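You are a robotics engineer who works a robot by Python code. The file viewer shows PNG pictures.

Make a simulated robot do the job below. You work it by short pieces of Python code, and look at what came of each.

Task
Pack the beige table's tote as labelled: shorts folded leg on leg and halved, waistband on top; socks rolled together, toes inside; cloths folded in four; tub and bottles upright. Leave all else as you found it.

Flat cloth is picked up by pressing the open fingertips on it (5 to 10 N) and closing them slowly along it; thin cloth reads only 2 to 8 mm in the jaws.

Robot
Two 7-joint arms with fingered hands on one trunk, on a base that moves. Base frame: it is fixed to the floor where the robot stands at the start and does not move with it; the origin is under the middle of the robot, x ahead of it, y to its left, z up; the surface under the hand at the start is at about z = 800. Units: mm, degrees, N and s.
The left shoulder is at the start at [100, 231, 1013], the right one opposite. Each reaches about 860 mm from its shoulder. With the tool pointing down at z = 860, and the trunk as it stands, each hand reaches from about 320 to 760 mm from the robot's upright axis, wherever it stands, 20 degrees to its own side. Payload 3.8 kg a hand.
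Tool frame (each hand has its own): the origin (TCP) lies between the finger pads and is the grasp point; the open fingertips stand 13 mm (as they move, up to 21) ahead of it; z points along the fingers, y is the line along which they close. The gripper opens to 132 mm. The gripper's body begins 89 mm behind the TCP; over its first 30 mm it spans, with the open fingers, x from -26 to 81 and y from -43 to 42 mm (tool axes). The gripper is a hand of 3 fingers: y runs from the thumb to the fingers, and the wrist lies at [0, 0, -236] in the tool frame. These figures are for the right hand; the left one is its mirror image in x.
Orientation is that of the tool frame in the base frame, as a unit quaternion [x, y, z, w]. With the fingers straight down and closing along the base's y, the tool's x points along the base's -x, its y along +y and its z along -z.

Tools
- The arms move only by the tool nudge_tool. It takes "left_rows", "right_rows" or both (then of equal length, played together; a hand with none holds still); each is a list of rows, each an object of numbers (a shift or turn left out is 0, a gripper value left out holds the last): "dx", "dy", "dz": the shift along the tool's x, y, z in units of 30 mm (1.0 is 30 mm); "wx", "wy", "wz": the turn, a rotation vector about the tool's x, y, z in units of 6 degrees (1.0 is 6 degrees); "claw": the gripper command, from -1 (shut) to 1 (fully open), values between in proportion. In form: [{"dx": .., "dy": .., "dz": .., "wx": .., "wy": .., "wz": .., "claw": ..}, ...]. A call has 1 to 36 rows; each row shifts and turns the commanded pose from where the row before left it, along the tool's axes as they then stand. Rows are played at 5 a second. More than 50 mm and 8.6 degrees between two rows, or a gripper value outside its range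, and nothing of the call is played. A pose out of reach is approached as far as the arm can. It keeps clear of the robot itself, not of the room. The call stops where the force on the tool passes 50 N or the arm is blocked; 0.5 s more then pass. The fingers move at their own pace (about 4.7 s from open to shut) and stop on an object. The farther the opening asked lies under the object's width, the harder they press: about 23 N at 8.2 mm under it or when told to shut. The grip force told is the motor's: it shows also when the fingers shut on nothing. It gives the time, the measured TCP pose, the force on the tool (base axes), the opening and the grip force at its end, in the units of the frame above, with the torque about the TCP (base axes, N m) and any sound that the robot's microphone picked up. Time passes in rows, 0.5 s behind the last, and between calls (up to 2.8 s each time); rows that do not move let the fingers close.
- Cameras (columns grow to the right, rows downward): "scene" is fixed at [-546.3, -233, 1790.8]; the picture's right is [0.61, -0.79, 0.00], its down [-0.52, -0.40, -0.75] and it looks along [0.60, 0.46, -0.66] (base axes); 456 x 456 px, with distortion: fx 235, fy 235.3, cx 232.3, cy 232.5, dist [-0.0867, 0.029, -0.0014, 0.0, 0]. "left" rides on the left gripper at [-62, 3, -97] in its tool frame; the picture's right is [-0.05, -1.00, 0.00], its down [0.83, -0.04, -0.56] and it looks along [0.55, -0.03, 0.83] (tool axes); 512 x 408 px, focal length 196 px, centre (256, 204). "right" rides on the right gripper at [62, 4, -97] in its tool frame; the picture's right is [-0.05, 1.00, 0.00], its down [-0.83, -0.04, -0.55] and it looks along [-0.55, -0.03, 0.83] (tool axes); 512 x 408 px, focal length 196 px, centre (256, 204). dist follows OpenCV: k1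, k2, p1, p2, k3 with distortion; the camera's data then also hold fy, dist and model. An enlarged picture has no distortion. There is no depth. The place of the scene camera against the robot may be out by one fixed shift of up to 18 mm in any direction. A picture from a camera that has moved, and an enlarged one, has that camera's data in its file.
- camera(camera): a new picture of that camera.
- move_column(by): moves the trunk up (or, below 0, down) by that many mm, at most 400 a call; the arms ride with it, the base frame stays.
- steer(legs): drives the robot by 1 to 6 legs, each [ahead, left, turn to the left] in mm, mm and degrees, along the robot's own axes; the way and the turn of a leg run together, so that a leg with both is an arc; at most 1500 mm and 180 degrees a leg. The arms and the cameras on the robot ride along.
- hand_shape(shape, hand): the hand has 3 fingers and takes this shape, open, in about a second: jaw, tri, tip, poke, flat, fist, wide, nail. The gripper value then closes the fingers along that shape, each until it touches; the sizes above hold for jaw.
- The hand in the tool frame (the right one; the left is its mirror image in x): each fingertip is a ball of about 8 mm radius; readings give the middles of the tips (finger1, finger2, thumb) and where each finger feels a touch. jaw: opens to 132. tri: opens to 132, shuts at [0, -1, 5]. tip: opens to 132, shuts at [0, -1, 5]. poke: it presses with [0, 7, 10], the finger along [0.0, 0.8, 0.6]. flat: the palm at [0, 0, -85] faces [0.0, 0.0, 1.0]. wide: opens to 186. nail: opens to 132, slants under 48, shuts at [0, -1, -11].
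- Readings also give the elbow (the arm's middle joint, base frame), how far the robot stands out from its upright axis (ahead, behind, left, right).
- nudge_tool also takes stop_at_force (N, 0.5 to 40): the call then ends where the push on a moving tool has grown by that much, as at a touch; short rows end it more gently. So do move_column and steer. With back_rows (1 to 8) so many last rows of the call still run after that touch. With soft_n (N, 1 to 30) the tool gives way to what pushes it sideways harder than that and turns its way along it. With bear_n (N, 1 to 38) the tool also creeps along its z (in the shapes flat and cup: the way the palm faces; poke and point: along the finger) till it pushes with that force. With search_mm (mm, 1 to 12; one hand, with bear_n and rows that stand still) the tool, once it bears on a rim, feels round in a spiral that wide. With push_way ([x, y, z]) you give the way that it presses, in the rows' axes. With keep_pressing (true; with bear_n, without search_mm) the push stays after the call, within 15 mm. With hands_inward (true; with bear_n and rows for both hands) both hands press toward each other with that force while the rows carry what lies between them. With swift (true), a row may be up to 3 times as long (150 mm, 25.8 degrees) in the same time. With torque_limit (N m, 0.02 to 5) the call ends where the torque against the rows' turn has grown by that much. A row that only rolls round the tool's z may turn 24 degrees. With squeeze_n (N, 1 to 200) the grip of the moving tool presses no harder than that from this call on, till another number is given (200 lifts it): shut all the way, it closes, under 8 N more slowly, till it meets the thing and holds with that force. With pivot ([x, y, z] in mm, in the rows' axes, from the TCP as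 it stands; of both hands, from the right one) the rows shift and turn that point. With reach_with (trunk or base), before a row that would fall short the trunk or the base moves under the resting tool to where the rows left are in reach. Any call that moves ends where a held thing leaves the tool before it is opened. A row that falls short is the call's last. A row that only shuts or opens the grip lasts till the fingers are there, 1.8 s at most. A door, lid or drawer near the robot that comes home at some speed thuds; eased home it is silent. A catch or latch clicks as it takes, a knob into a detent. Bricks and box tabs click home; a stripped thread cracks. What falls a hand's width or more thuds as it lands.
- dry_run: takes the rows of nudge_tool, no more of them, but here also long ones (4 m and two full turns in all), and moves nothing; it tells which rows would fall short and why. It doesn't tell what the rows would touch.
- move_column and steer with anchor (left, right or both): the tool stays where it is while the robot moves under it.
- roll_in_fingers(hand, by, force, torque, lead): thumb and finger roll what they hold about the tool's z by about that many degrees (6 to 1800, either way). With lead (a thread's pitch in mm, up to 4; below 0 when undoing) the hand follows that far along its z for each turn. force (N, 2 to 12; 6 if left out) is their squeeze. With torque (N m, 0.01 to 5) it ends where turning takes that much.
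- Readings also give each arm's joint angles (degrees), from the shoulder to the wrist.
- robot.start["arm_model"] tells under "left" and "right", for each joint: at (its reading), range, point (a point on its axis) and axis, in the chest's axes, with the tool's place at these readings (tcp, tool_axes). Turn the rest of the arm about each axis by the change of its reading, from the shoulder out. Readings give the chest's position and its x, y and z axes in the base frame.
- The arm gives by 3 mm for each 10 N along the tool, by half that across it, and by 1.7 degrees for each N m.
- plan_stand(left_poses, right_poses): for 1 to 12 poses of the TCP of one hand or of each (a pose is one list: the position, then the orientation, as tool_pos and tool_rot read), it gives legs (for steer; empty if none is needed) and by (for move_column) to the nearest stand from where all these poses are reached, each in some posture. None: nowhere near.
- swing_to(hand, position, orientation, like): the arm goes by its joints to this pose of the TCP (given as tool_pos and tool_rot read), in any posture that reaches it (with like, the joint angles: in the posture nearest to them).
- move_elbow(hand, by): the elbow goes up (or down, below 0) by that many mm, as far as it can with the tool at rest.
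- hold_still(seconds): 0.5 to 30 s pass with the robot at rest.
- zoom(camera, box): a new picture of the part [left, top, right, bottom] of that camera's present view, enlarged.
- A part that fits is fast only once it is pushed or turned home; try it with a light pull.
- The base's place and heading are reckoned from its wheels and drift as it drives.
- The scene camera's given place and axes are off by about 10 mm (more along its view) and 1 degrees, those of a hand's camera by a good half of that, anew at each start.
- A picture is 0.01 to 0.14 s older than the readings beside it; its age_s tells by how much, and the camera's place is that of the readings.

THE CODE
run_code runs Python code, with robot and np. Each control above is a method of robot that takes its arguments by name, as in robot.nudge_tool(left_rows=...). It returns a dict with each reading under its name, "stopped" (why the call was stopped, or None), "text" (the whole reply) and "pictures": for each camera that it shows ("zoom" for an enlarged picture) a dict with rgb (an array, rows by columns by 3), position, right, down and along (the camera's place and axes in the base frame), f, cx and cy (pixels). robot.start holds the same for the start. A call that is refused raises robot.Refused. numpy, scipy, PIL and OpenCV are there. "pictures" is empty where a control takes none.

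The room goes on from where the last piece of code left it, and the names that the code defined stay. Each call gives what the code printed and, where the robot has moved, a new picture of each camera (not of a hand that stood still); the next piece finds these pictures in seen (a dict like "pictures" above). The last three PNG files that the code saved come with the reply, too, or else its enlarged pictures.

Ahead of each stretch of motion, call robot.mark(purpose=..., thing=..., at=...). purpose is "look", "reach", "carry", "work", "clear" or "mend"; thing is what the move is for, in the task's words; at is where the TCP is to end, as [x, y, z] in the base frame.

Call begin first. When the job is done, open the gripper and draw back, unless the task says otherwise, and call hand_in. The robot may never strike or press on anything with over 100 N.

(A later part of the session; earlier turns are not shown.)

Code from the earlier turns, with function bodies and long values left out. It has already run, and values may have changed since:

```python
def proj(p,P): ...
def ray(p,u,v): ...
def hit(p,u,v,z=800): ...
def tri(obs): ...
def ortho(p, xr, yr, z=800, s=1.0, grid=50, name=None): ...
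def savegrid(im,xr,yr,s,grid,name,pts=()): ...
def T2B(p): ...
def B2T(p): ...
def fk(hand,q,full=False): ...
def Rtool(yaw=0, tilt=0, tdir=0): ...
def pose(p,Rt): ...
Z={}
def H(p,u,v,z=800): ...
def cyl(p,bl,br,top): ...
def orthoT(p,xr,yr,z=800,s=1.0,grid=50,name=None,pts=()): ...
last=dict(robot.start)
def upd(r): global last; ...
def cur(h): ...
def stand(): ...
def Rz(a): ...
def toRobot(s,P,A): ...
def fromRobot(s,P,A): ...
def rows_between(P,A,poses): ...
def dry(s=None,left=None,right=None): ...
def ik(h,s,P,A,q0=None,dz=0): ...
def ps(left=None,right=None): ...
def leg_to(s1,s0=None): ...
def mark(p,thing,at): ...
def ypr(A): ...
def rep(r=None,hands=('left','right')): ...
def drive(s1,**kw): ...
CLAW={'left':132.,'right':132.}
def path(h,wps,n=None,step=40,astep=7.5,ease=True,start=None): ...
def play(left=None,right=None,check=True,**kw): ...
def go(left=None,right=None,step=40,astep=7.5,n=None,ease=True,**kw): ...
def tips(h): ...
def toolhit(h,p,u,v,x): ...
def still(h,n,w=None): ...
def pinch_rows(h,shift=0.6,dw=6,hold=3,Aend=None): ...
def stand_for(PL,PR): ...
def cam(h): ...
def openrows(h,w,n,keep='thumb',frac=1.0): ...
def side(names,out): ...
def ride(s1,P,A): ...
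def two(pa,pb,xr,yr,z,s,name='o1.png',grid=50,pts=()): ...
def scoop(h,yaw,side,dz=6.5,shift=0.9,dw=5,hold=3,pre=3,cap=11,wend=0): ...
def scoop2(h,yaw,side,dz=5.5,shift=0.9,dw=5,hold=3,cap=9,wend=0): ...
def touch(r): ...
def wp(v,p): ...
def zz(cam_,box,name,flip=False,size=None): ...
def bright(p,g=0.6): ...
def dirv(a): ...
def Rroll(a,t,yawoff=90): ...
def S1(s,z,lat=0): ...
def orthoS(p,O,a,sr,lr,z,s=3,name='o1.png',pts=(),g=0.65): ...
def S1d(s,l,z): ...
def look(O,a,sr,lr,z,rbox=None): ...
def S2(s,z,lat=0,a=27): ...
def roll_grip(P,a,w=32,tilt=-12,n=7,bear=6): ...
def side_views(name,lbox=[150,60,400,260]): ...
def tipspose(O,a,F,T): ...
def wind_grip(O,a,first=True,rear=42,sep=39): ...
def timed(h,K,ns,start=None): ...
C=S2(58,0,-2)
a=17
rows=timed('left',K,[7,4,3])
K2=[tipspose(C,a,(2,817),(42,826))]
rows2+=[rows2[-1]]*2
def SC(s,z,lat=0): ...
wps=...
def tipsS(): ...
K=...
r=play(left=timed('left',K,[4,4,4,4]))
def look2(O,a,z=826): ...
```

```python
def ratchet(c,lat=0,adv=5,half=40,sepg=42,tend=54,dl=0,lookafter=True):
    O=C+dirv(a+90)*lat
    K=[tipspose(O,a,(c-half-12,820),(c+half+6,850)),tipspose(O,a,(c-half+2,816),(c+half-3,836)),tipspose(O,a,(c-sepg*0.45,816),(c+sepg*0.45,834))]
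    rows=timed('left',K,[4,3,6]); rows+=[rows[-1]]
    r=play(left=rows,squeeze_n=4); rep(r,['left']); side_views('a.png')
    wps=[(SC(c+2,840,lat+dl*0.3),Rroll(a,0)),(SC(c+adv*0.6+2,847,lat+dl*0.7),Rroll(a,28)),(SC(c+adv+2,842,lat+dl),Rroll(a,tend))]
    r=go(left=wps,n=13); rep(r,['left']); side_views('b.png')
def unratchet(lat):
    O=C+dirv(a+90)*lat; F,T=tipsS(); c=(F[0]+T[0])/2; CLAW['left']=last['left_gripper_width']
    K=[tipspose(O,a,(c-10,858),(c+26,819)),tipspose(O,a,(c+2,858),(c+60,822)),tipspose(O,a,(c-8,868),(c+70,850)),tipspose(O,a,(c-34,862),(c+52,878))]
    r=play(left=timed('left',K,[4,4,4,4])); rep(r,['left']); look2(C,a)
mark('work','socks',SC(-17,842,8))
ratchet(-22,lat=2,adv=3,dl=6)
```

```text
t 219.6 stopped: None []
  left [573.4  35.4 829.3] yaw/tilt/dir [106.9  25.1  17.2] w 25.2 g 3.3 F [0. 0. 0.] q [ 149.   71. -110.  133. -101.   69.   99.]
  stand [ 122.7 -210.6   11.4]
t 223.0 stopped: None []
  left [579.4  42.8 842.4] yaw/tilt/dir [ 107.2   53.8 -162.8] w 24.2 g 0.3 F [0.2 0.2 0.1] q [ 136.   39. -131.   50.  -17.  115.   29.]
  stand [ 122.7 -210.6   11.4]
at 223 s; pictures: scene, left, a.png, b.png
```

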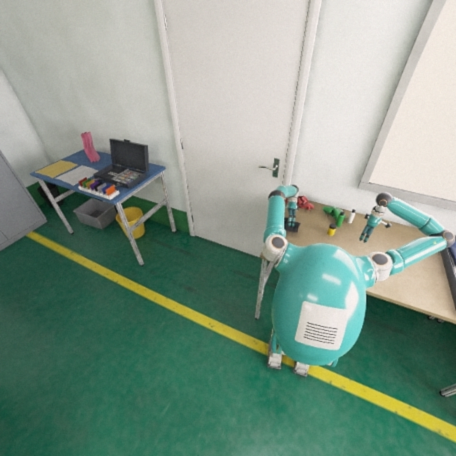

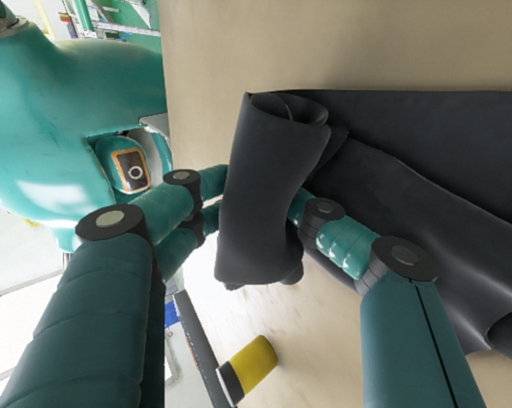

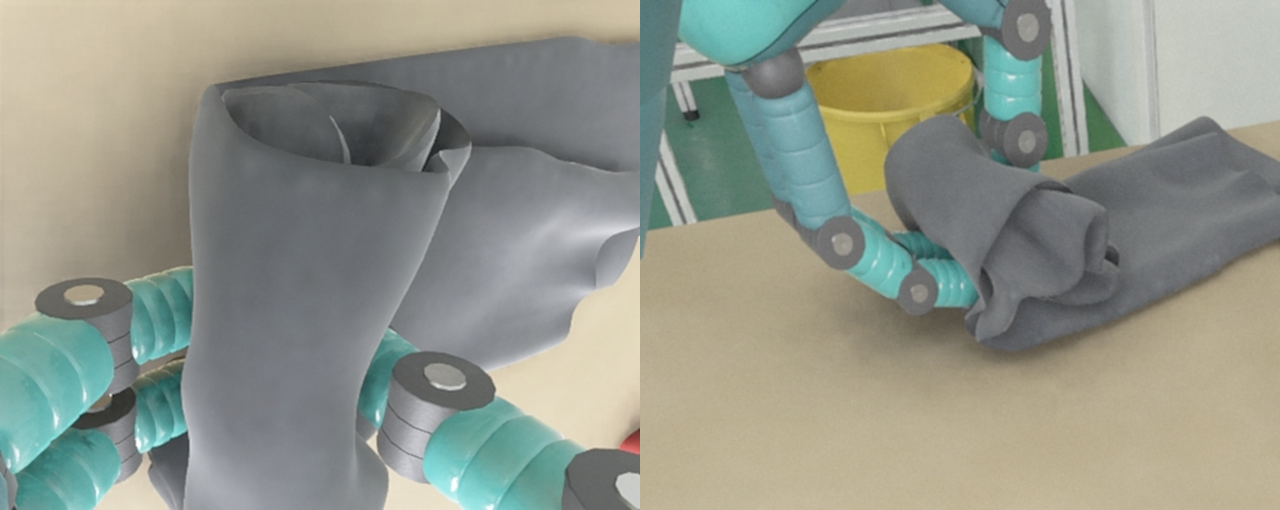

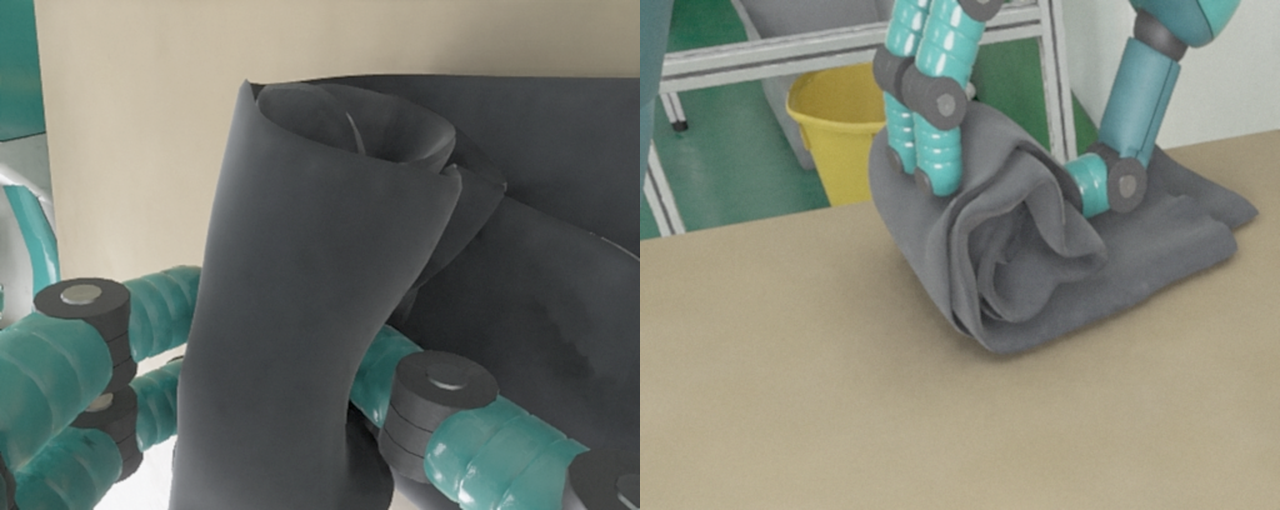

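```python
r=go(left=[(SC(4,840,9),Rroll(a,52))],n=3)
unratchet(9)
```

```text
DRY: left hand would fall short: row 2 (row 2: joint 3, 6 at its end (1 is at the shoulder); short by 9.0 mm and 1.0 degrees; no clear posture reaches the last pose from here; it does with the base 100.0 mm ahead and 0.0 to the left; it does with the tool turned by [7.0, -13.0, 0.0] degrees about the base axes; with reach_with the robot looks for a place from which the rows are in reach)
left fingertips at the last pose, as now bent (base frame): [[555.0, 178.0, 852.0], [566.0, 157.0, 853.0], [583.0, 180.0, 821.0]]
Traceback (most recent call last):
  File "code86", line 2, in <module>
    r=go(left=[(SC(4,840,9),Rroll(a,52))],n=3)
  File "code13", line 43, in go
    if n<=36: return play(**Pp,**kw)
                     ~~~~^^^^^^^^^^^
  File "code13", line 32, in play
    if 'every row is in reach' not in t: print('DRY:',t); raise RuntimeError('not in reach')
                                                          ^^^^^^^^^^^^^^^^^^^^^^^^^^^^^^^^^^
RuntimeError: not in reach
at 223 s; pictures: scene
```

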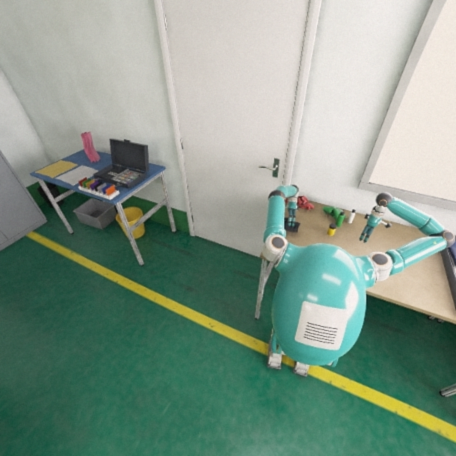

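```python
def unratchet(lat):
    O=C+dirv(a+90)*lat; F,T=tipsS(); c=(F[0]+T[0])/2; CLAW['left']=last['left_gripper_width']
    K=[tipspose(O,a,(c-12,854),(c+30,820)),tipspose(O,a,(c,857),(c+58,824)),tipspose(O,a,(c-10,870),(c+68,852)),tipspose(O,a,(c-40,866),(c+46,880))]
    r=play(left=timed('left',K,[4,4,4,4])); rep(r,['left']); look2(C,a)
r=go(left=[(SC(2,838,9),Rroll(a,46))],n=3)
unratchet(9)
```

```text
t 228.1 stopped: None []
  left [596.5  48.1 878.2] yaw/tilt/dir [107.2   9.4  14.9] w 70.0 g 0.1 F [0.1 0.1 0.2] q [ 152.   71. -107.  112.  -74.   74.   72.]
  stand [ 122.7 -210.6   11.4]
at 228 s; pictures: scene, left, o1.png
```

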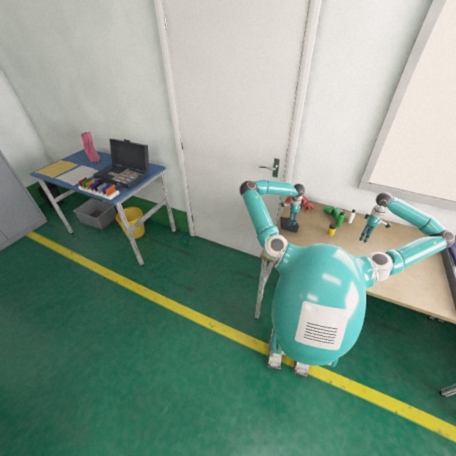

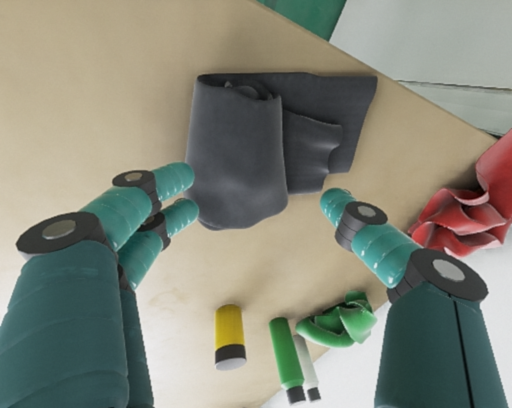

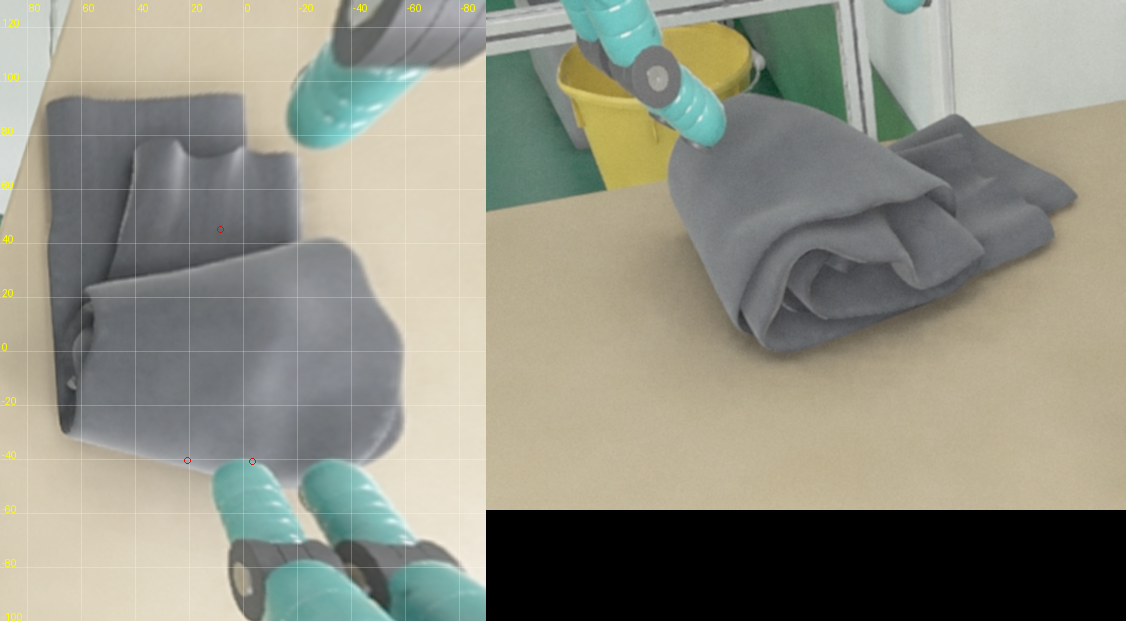

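```python
mark('work','socks',SC(62,848,16))
A=Rroll(a,-22)
go(left=[(SC(-32,866,10),A,42),(SC(-31,832,10),A,40)],n=7)
P,_=cur('left')
rows=[(P,A,40.)]*2+[(P+dirv(a)*0.8*(40-x)/2+[0,0,-(40-x)*0.12],A,x) for x in np.linspace(35,0,8)]
rows+=[rows[-1]]*3
r=play(left=rows,squeeze_n=10,check=True); rep(r,['left']); side_views('a.png')
for t in (46,42,38,34):
    wps=[(SC(-10,852,10),Rroll(a,0)),(SC(14,872,12),Rroll(a,20)),(SC(44,868,14),Rroll(a,t-6)),(SC(60,848,16),Rroll(a,t))]
    d=dry(None,left=path('left',wps,n=14)).split('\n')[0]; print(t,d[:100])
    if 'every row' in d: break
```

```text
t 232.6 stopped: None []
  left [579.1  45.6 827.9] yaw/tilt/dir [107.   21.8  17.6] w 15.8 g 9.6 F [-0.6 -0.4  3. ] q [ 146.   73. -106.  129.  -98.   70.   93.]
  stand [ 122.7 -210.6   11.4]
46 left hand would fall short: row 13, 14 (row 13: joint 6 at its end (1 is at the shoulder); short by 
42 left hand would fall short: row 13, 14 (row 13: joint 6 at its end (1 is at the shoulder); short by 
38 every row is in reach
at 233 s; pictures: scene, left, a.png
```

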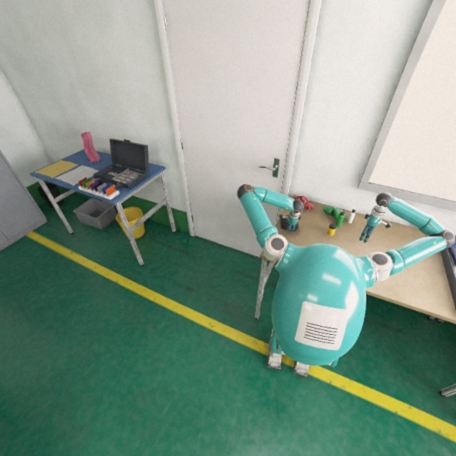

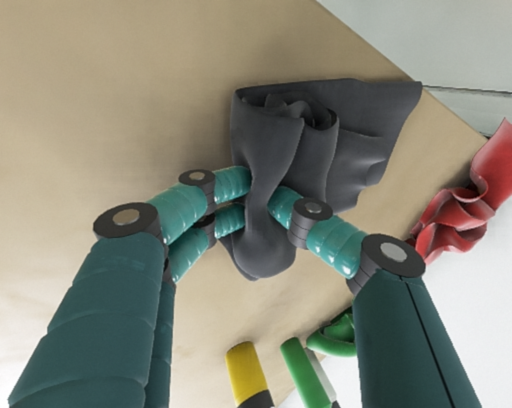

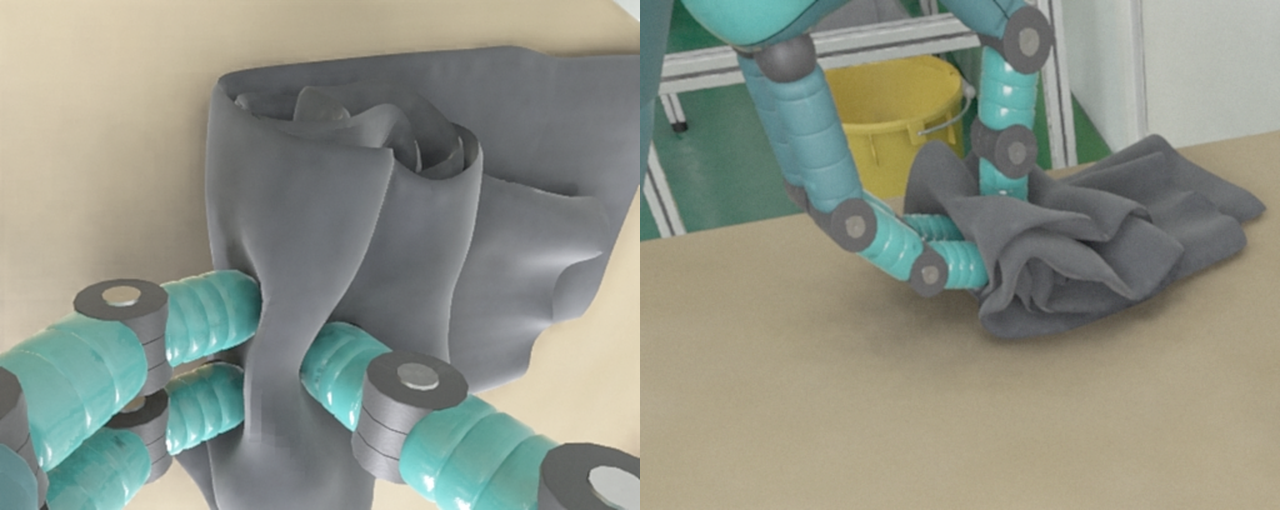

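```python
r=go(left=wps,n=14); rep(r,['left']); side_views('a.png')
oL=openrows('left',30,3,keep='thumb',frac=0.4); CLAW['left']=30.
pL=path('left',[(SC(76,846,16),Rroll(a,28),34),(SC(96,850,16),Rroll(a,14),42),(SC(84,890,16),Rroll(a,2),56),(SC(55,905,14),Rroll(a,-4),76)],n=12,start=oL[-1][:2])
r=play(left=oL+pL); rep(r,['left'])
look2(SC(50,0,10),a,z=828)
```

```text
t 236.9 stopped: None []
  left [650.6  72.6 847.5] yaw/tilt/dir [ 106.7   37.6 -162.5] w 11.2 g 10.3 F [-0.1  0.   0.4] q [ 136.   31. -147.   28.  -11.  115.   16.]
  stand [ 122.7 -210.5   11.4]
t 240.4 stopped: None []
  left [646.7  69.5 905.6] yaw/tilt/dir [106.9   4.   16.3] w 75.6 g 0.1 F [ 0.2  0.  -0.2] q [ 156.   64. -116.   92.  -61.   77.   55.]
  stand [ 122.7 -210.6   11.4]
at 240 s; pictures: scene, left, a.png, o1.png
```

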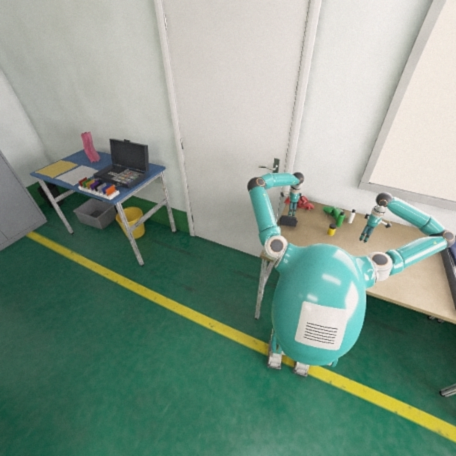

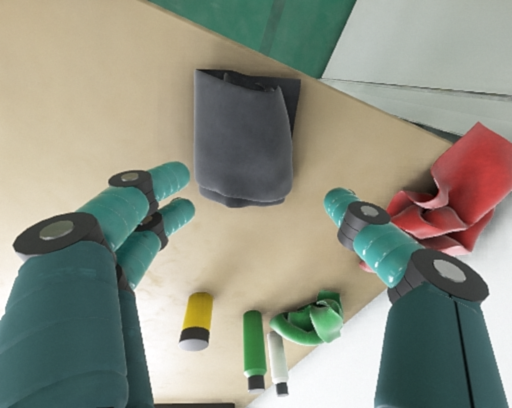

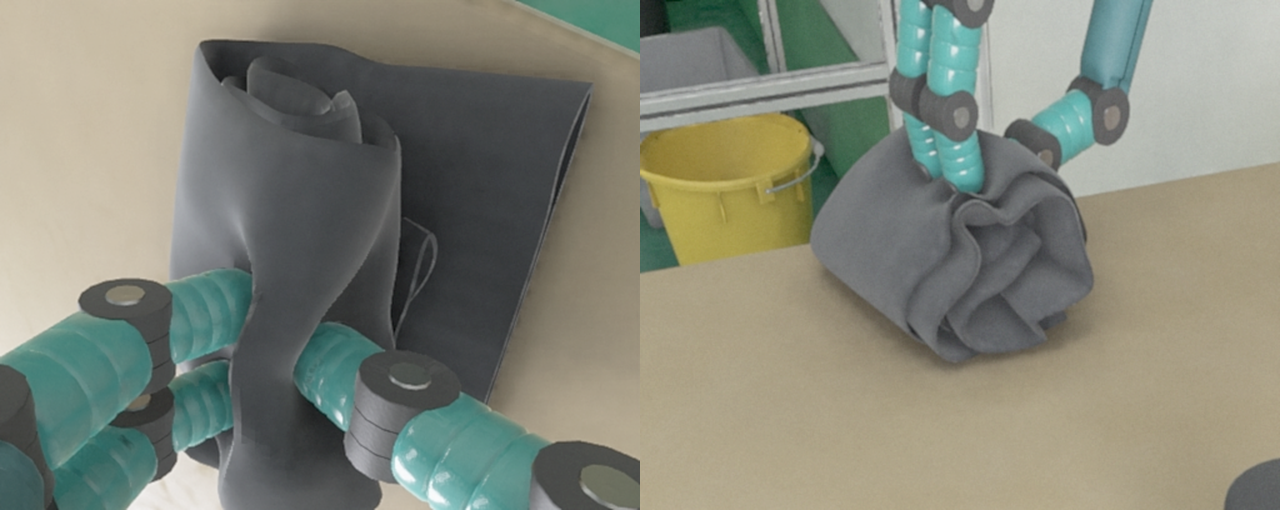

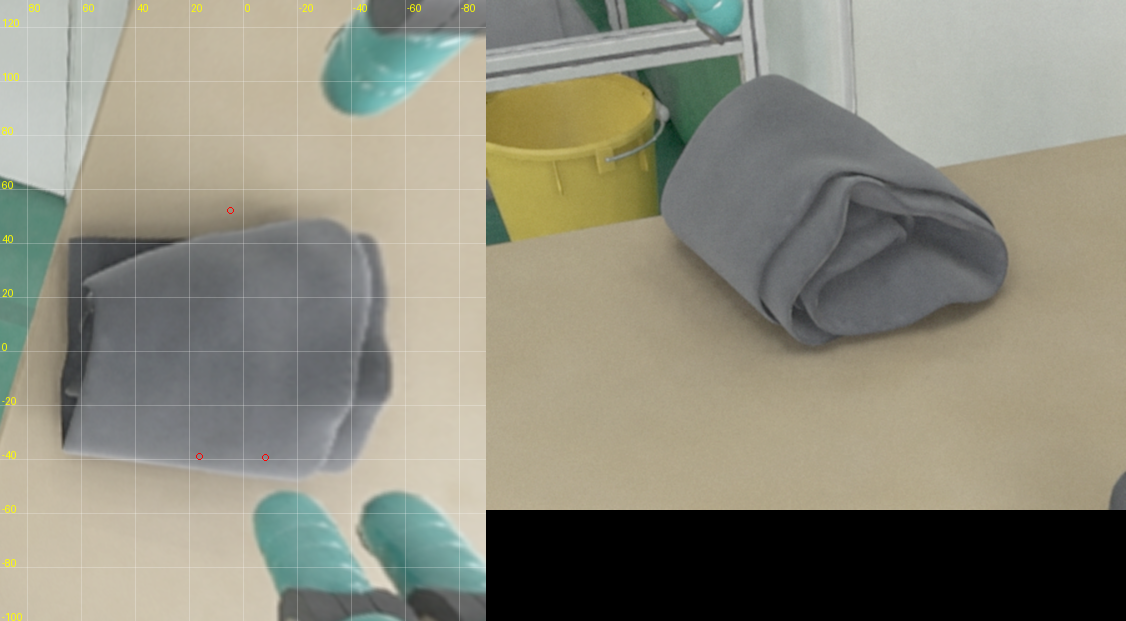

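```python
mark('reach','socks',SC(50,830,16))
O=C+dirv(a+90)*16; c=48
K=[tipspose(O,a,(c-58,850),(c+56,868)),tipspose(O,a,(c-56,815),(c+54,838)),tipspose(O,a,(c-40,814),(c+40,830)),tipspose(O,a,(c-19,814),(c+19,827))]
rows=timed('left',K,[5,3,5,8]); rows+=[rows[-1]]*2
r=play(left=rows,squeeze_n=6); rep(r,['left']); side_views('a.png')
mark('carry','socks',[415,-945,835])
r=go(left=[(SC(50,865,16),Rroll(a,-8)),(SC(30,950,0),Rroll(a-5,5))],n=8); rep(r,['left'])
zz('left',[150,60,400,300],'t1.png'); pr=cam('right'); c_=proj(pr,T2B(cur('left')[0]+[0,0,-10])); print(c_)
zz('scene',[272,188,322,238],'t2.png'); side(['t1.png','t2.png'],'b.png')
```

```text
t 245.4 stopped: None []
  left [637.4  69.  825.4] yaw/tilt/dir [107.1  18.7  17. ] w 23.0 g 2.1 F [0.2 0.  0.7] q [ 150.   69. -117.  113.  -88.   62.   78.]
  stand [ 122.7 -210.6   11.4]
t 247.8 stopped: None []
  left [626.3  48.4 949.9] yaw/tilt/dir [ 101.7    5.1 -172.9] w 20.0 g 0.5 F [ 0.  -0.1 -0.4] q [ 154.   61. -107.   84.  -54.   91.   49.]
  stand [ 122.7 -210.5   11.4]
[286.5 391. ]
at 249 s; pictures: scene, left, a.png, b.png
```

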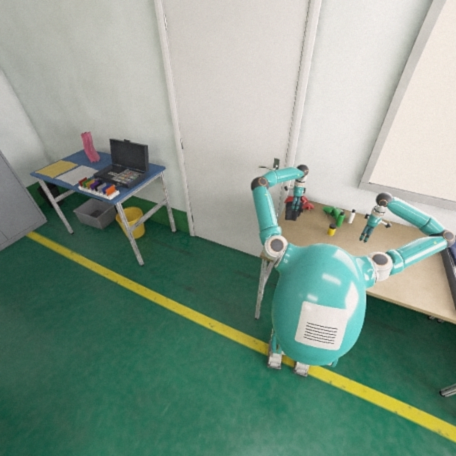

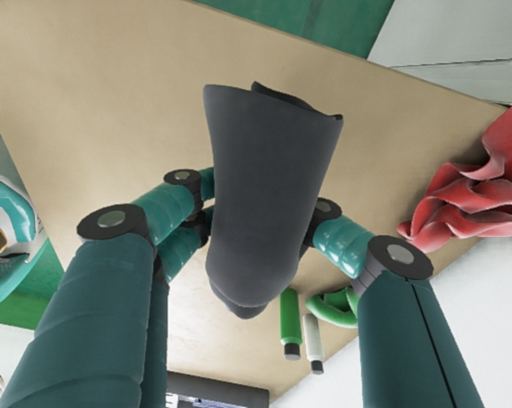

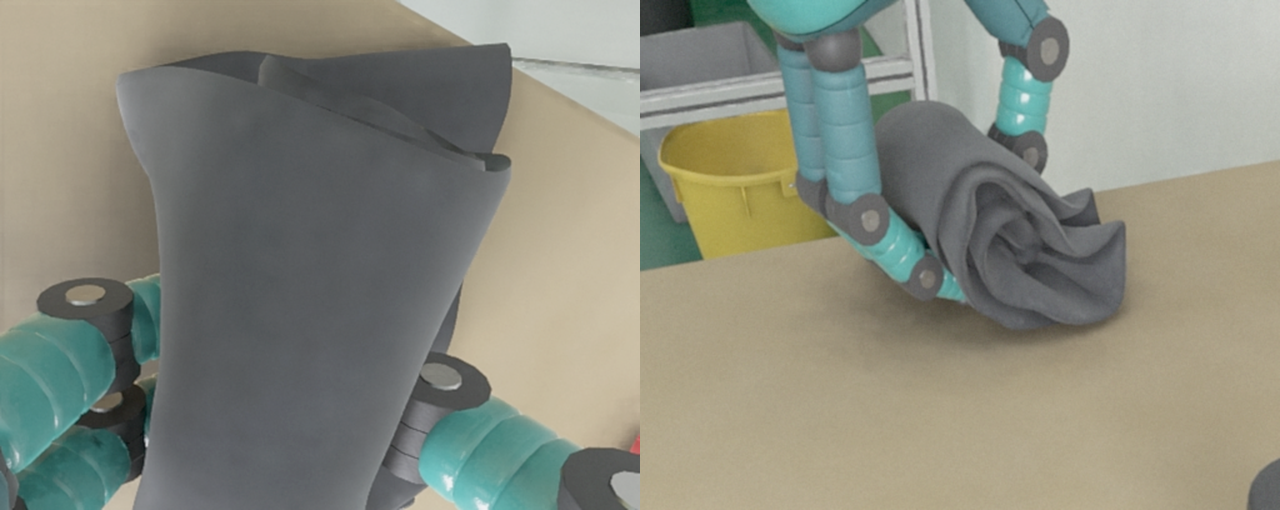

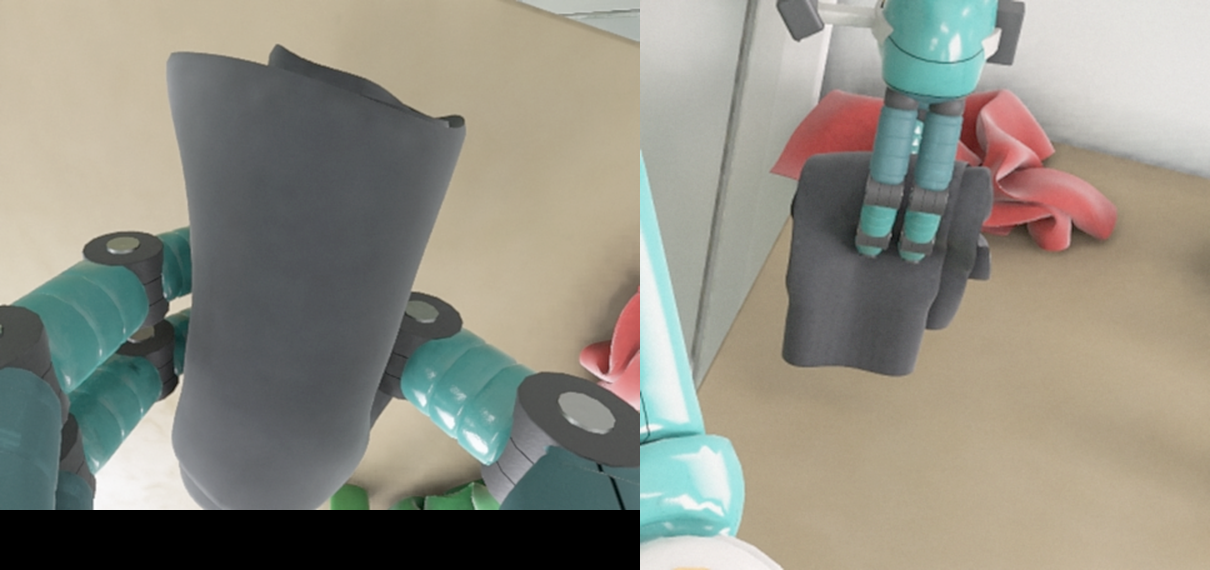

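```python
s6=(60,-765,-25)
g=ride(s6,[445,-945,985],Rroll(-6,5)); print(g[0])
r=go(left=[([590,-30,985],Rroll(a,5),14),(g[0],g[1],12)],squeeze_n=6); rep(r,['left'])
r=drive(s6); rep(r)
pl=cam('left'); pr=cam('right')
two(pl,pr,(280,620),(-1120,-800),862,1.9,grid=25)
```

```text
[ 539.4 -126.9  985. ]
t 251.2 stopped: None []
  left [ 539.6 -127.1  984.2] yaw/tilt/dir [ 120.6    5.  -144.7] w 16.4 g 5.9 F [ 0.2  0.3 -0.4] q [154.  49. -87.  96. -51.  91.  98.]
  stand [ 122.7 -210.6   11.4]
t 256.9 stopped: None []
  left [ 447.  -939.2  984.5] yaw/tilt/dir [ 83.5   5.  176.1] w 16.4 g 5.7 F [ 0.1  0.1 -0.5] q [154.  49. -87.  96. -51.  91.  98.]
  right [  295.1 -1134.4   951. ] yaw/tilt/dir [36.4  0.1 12. ] w 59.2 g 0.1 F [-0.1  0.   0. ] q [ 129.   93.  -60.  128.  122. -103.  -82.]
  stand [  66.7 -752.7  -25.6]
at 258 s; pictures: scene, right, left, o1.png
```

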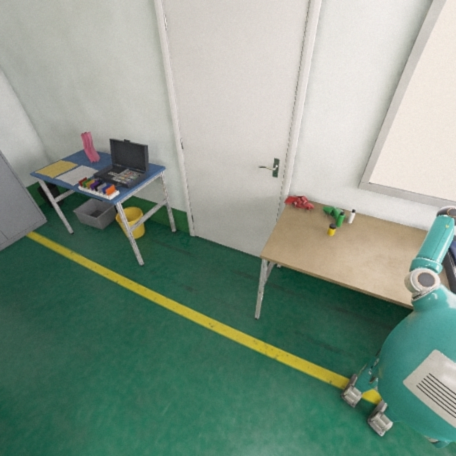

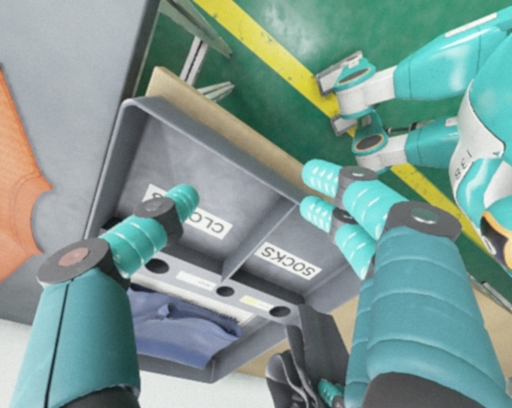

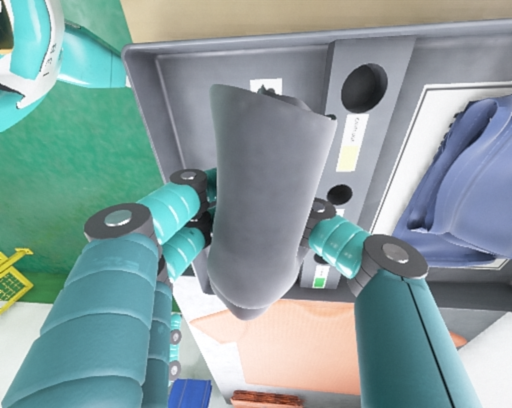

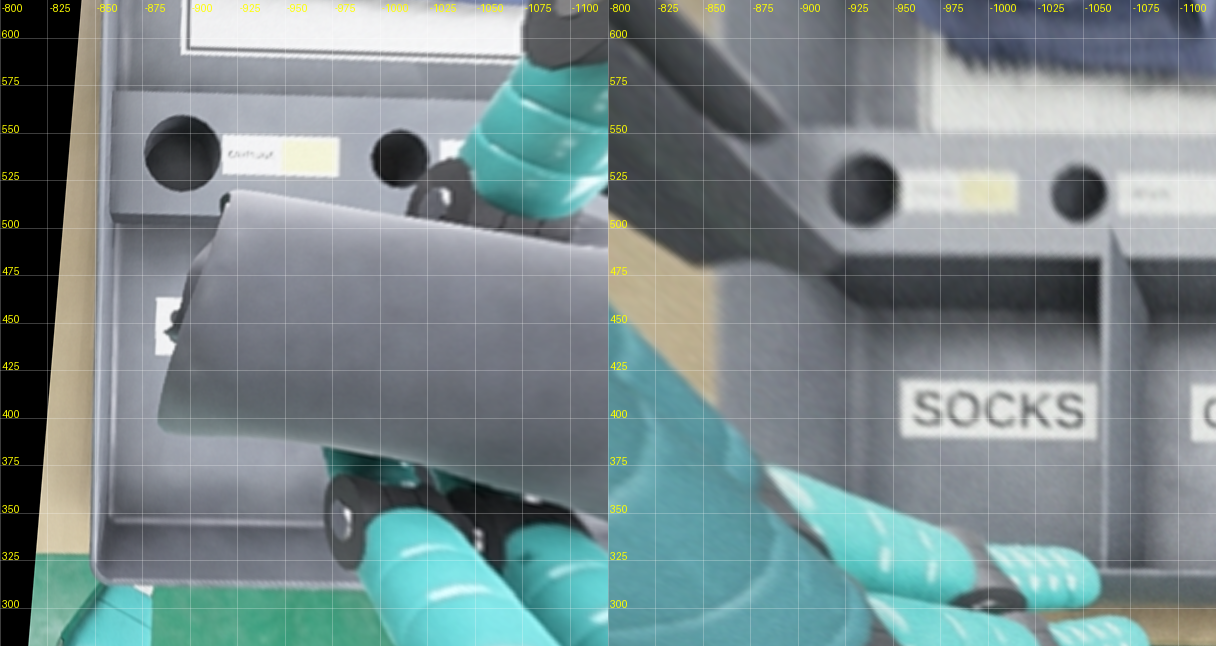

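```python
a=-1
mark('carry','socks',[412,-950,831])
r=go(left=[([462,-948,930],Rroll(a,6)),([462,-950,888],Rroll(a,8)),([440,-950,858],Rroll(a,14)),([416,-950,838],Rroll(a,22)),([412,-950,831],Rroll(a,24))],step=18); rep(r,['left'])
pr=cam('right'); c_=proj(pr,T2B([412,-950,835])); zz('right',[int(c_[0]-65),int(c_[1]-52),int(c_[0]+65),int(c_[1]+52)],'a.png',flip=True)
mark('clear','socks',[420,-930,960])
CLAW['left']=16.
K=[([414,-950,831],Rroll(a,14),46),([416,-950,832],Rroll(a,2),84),([416,-950,850],Rroll(a,0),90),([420,-935,950],Rroll(a,0),90)]
K=[(np.array(p,float),A,w) for p,A,w in K]
r=play(left=timed('left',K,[6,7,3,4]),squeeze_n=200); rep(r,['left'])
pl=cam('left'); orthoT(bright(pl),(290,560),(-1080,-820),z=830,s=2.2,grid=25,name='t1.png')
zz('right',[int(c_[0]-50),int(c_[1]-40),int(c_[0]+50),int(c_[1]+40)],'t2.png',flip=True); side(['t1.png','t2.png'],'o1.png')
```

```text
t 260.7 stopped: None []
  left [ 411.6 -950.7  833. ] yaw/tilt/dir [ 89.1  23.9 179.1] w 16.4 g 5.8 F [1.1 0.5 4.6] q [135.  47. -91. 101. -51.  74. 100.]
  stand [  66.6 -752.9  -25.6]
t 267.1 stopped: None []
  left [ 420.5 -934.2  947.8] yaw/tilt/dir [ 88.8   0.2 173.3] w 88.4 g 0.2 F [ 0.2 -0.1 -0.2] q [153.  48. -86. 107. -57.  86. 113.]
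  stand [  66.6 -752.9  -25.6]
at 267 s; pictures: scene, left, a.png, o1.png
```

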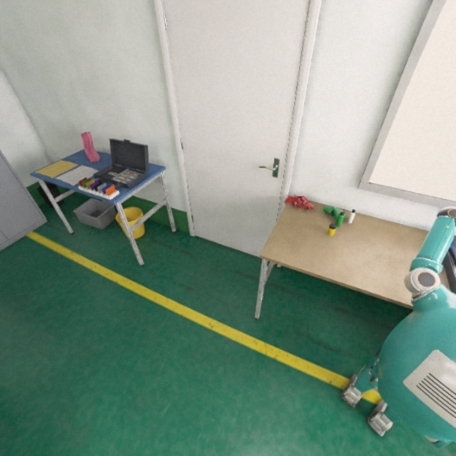

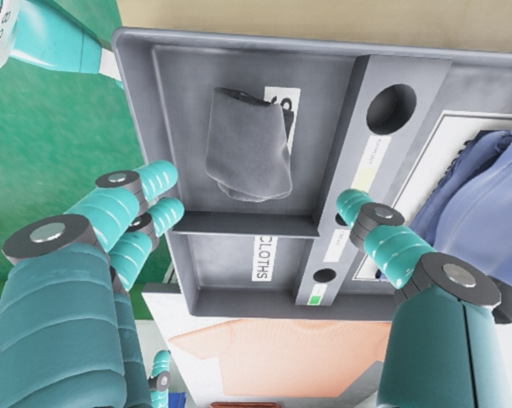

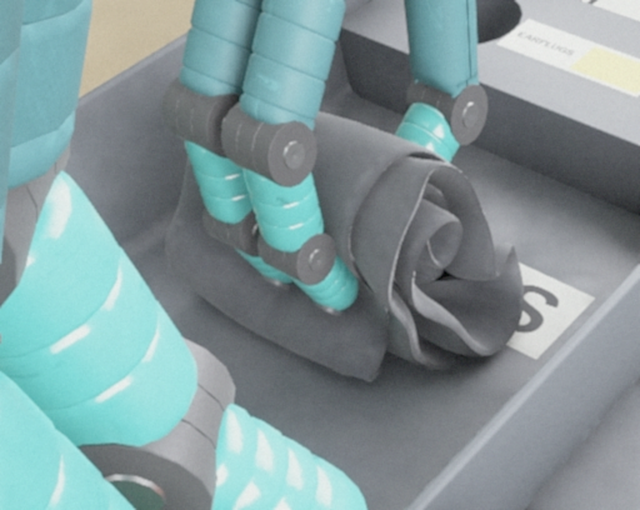

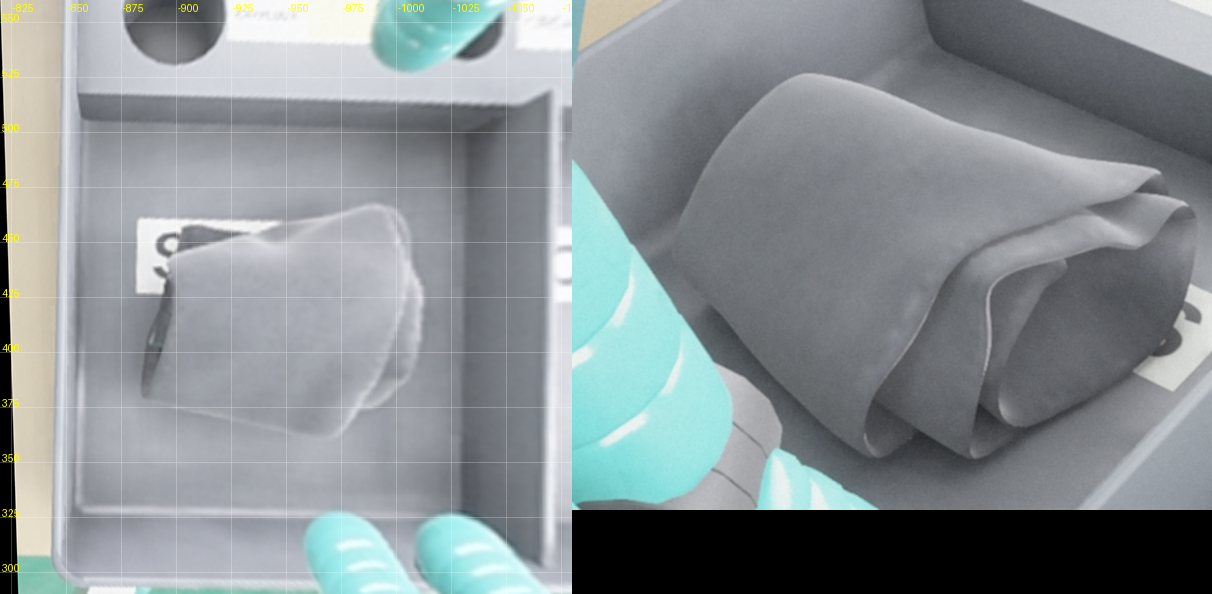

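```python
s7=(135,-175,-12)
mark('reach','cloths',[870,120,830])
g=ride(s7,[700,10,1010],Rtool(120)); print(g[0])
print(dry(None,left=[(g[0],g[1])]).split('\n')[0][:200])
for yaw in (180,150,120,90,0):
    print(yaw,ik('left',s7,[800,60,960],Rtool(yaw),q0=last['left_joint angles']))
z=zz('scene',[276,188,326,228],'t1.png',size=(800,800)); z2=zz('scene',[314,194,364,234],'t2.png',size=(800,800)); side(['t1.png','t2.png'],'a.png'); Z['red_s']=z; Z['green_s']=z2
```

```text
[ 659.3 -705.9 1010. ]
every row is in reach
180 (array([ 146.3,   76.4, -102.3,   66.6,  -67.9,   98.9,  120.9]), np.float64(0.0015026881491032667))
150 (array([144.9,  76.6, -99.7,  66.7, -69.1,  99.7,  91.2]), np.float64(0.002413769162165127))
120 (array([143.6,  76.7, -97.4,  66.7, -70.2, 100.5,  61.5]), np.float64(0.0034732570315343493))
90 (array([142.4,  76.8, -95.3,  66.7, -71.1, 101.2,  31.8]), np.float64(0.004577942236678296))
0 (array([139.3,  76.9, -90. ,  66.7, -73.4, 102.9, -57.6]), np.float64(0.007969132864458951))
at 267 s; pictures: scene, a.png
```

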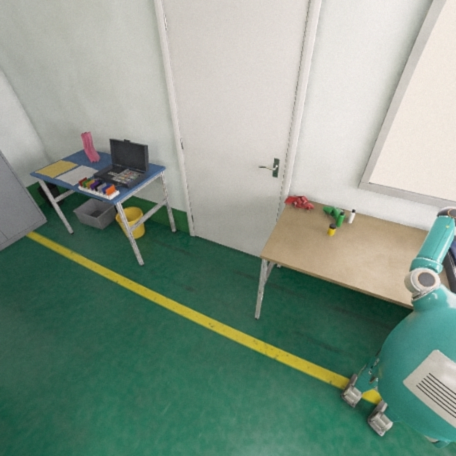

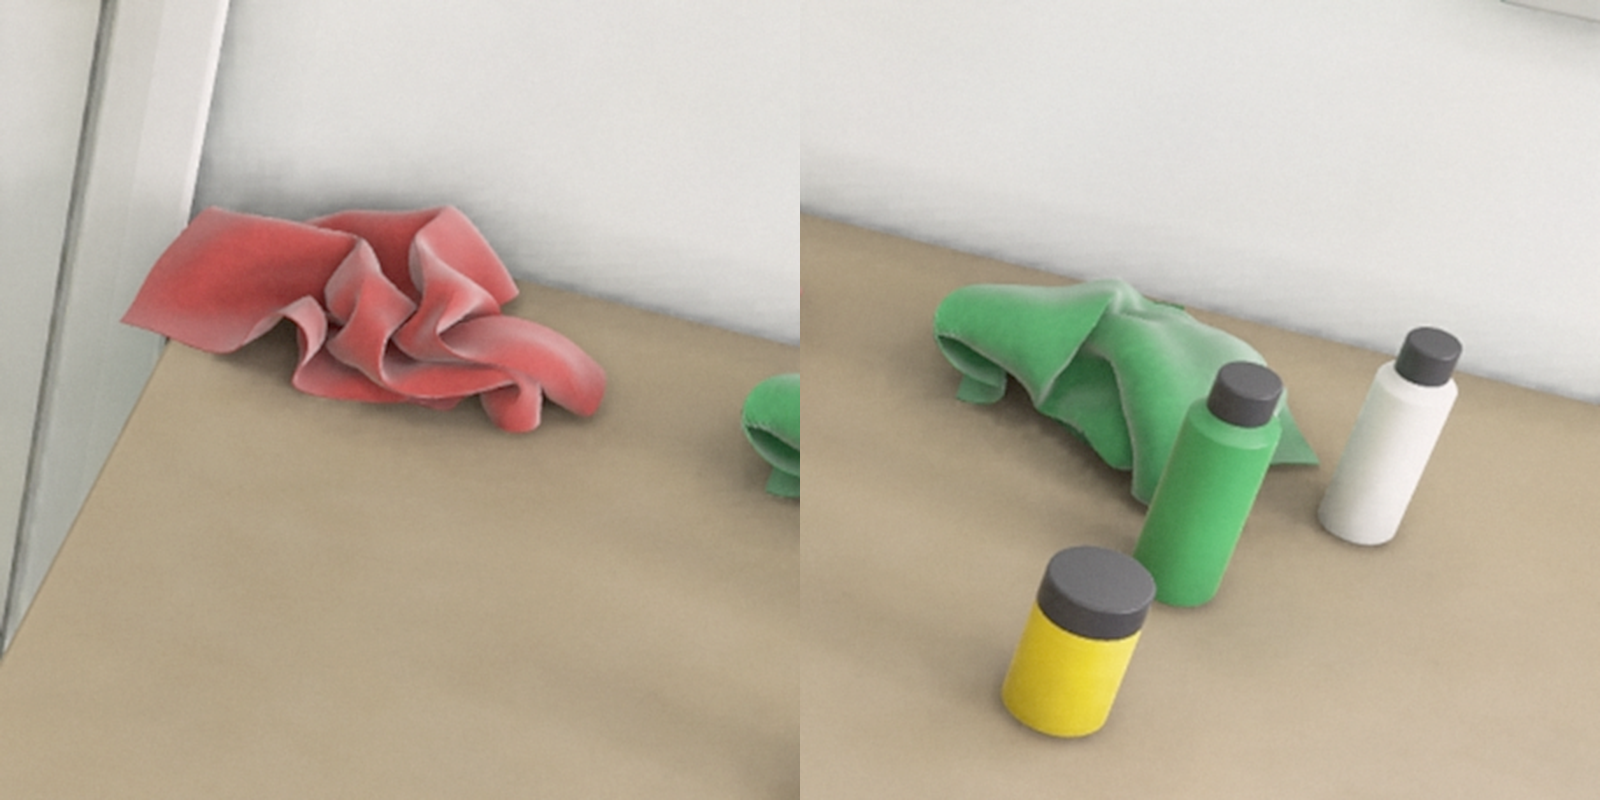

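```python
g=ride(s7,[790,40,985],Rtool(170,8,0))
r=go(left=[([470,-880,980],Rtool(105),80),(g[0],g[1],60)]); rep(r,['left'])
r=upd(robot.steer(legs=[leg_to(s7)])); rep(r)
Z['red_l']=zz('left',[110,110,400,340],'t1.png',flip=True); 
pr=cam('right'); c_=proj(pr,T2B([900,60,830])); print(c_)
Z['red_r']=zz('right',[int(c_[0]-45),int(c_[1]-36),int(c_[0]+45),int(c_[1]+36)],'t2.png',flip=True); side(['t1.png','t2.png'],'a.png')
```

```text
t 270.0 stopped: None []
  left [ 752.6 -696.9  985. ] yaw/tilt/dir [156.9   8.1 -12.9] w 60.0 g 0.1 F [ 0.1 -0.3 -0.2] q [146.  81. -94.  79. -74.  97. 120.]
  stand [  66.6 -752.9  -25.6]
t 275.6 stopped: None []
  left [789.7  37.9 985.1] yaw/tilt/dir [170.6   8.1   2.1] w 60.0 g 0.1 F [ 0.5  0.1 -0.2] q [146.  81. -94.  79. -74.  97. 120.]
  right [ 447.8 -496.2  950.7] yaw/tilt/dir [50.   0.2 63.8] w 59.2 g 0.1 F [-0.1 -0.1 -0.2] q [ 129.   93.  -60.  128.  122. -103.  -82.]
  stand [ 137.5 -181.   -11.9]
[271.5 371.3]
at 276 s; pictures: scene, right, left, a.png
```

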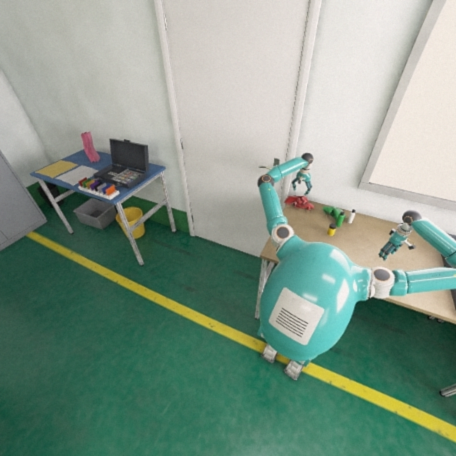

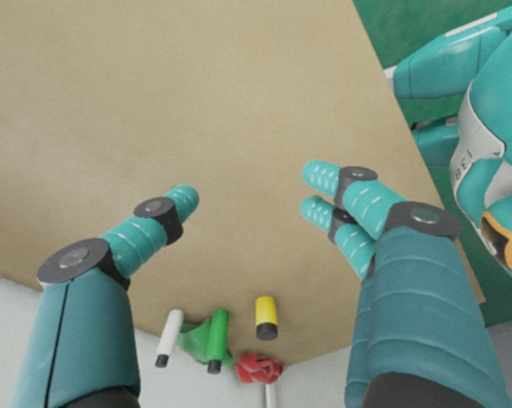

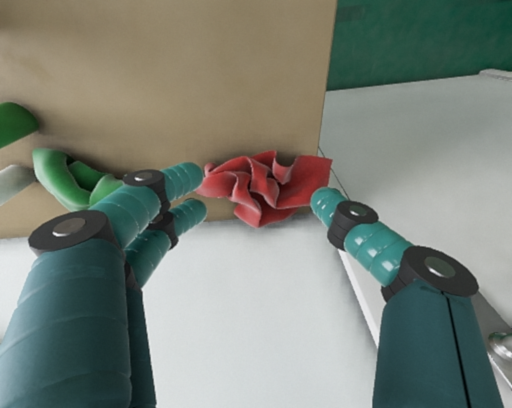

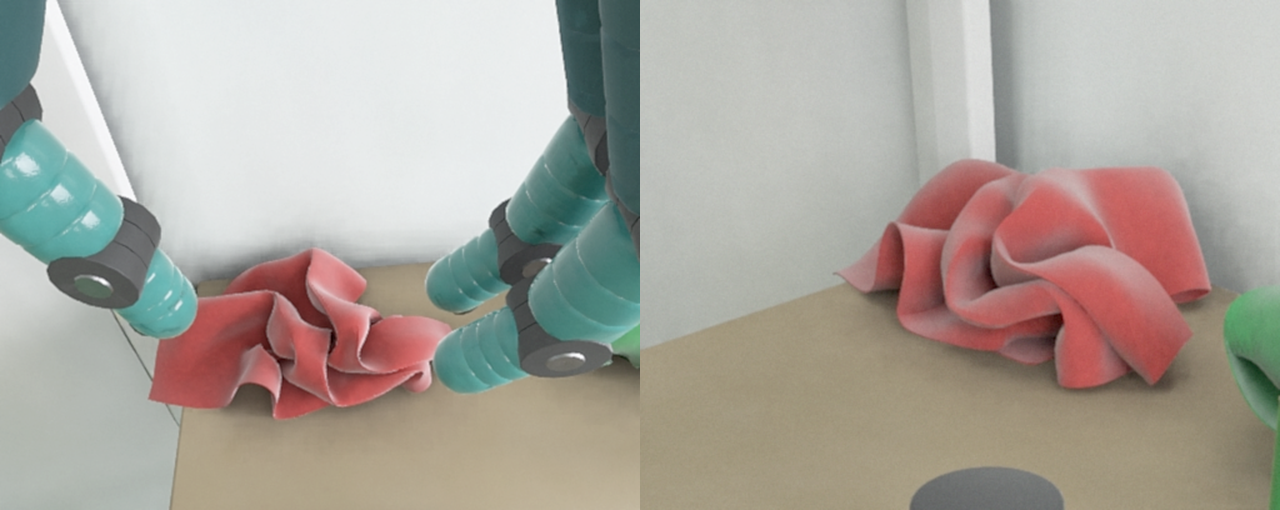

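```python
Z['red_l2']=zz('left',[185,135,345,235],'a.png',flip=True,size=(1280,1020))
Z['red_r2']=zz('right',[228,338,298,394],'b.png',flip=True,size=(1024,816))
Z['red_s2']=zz('scene',[282,190,322,218],'c.png',size=(1000,1000))
```

```text
at 276 s; pictures: a.png, b.png, c.png
```

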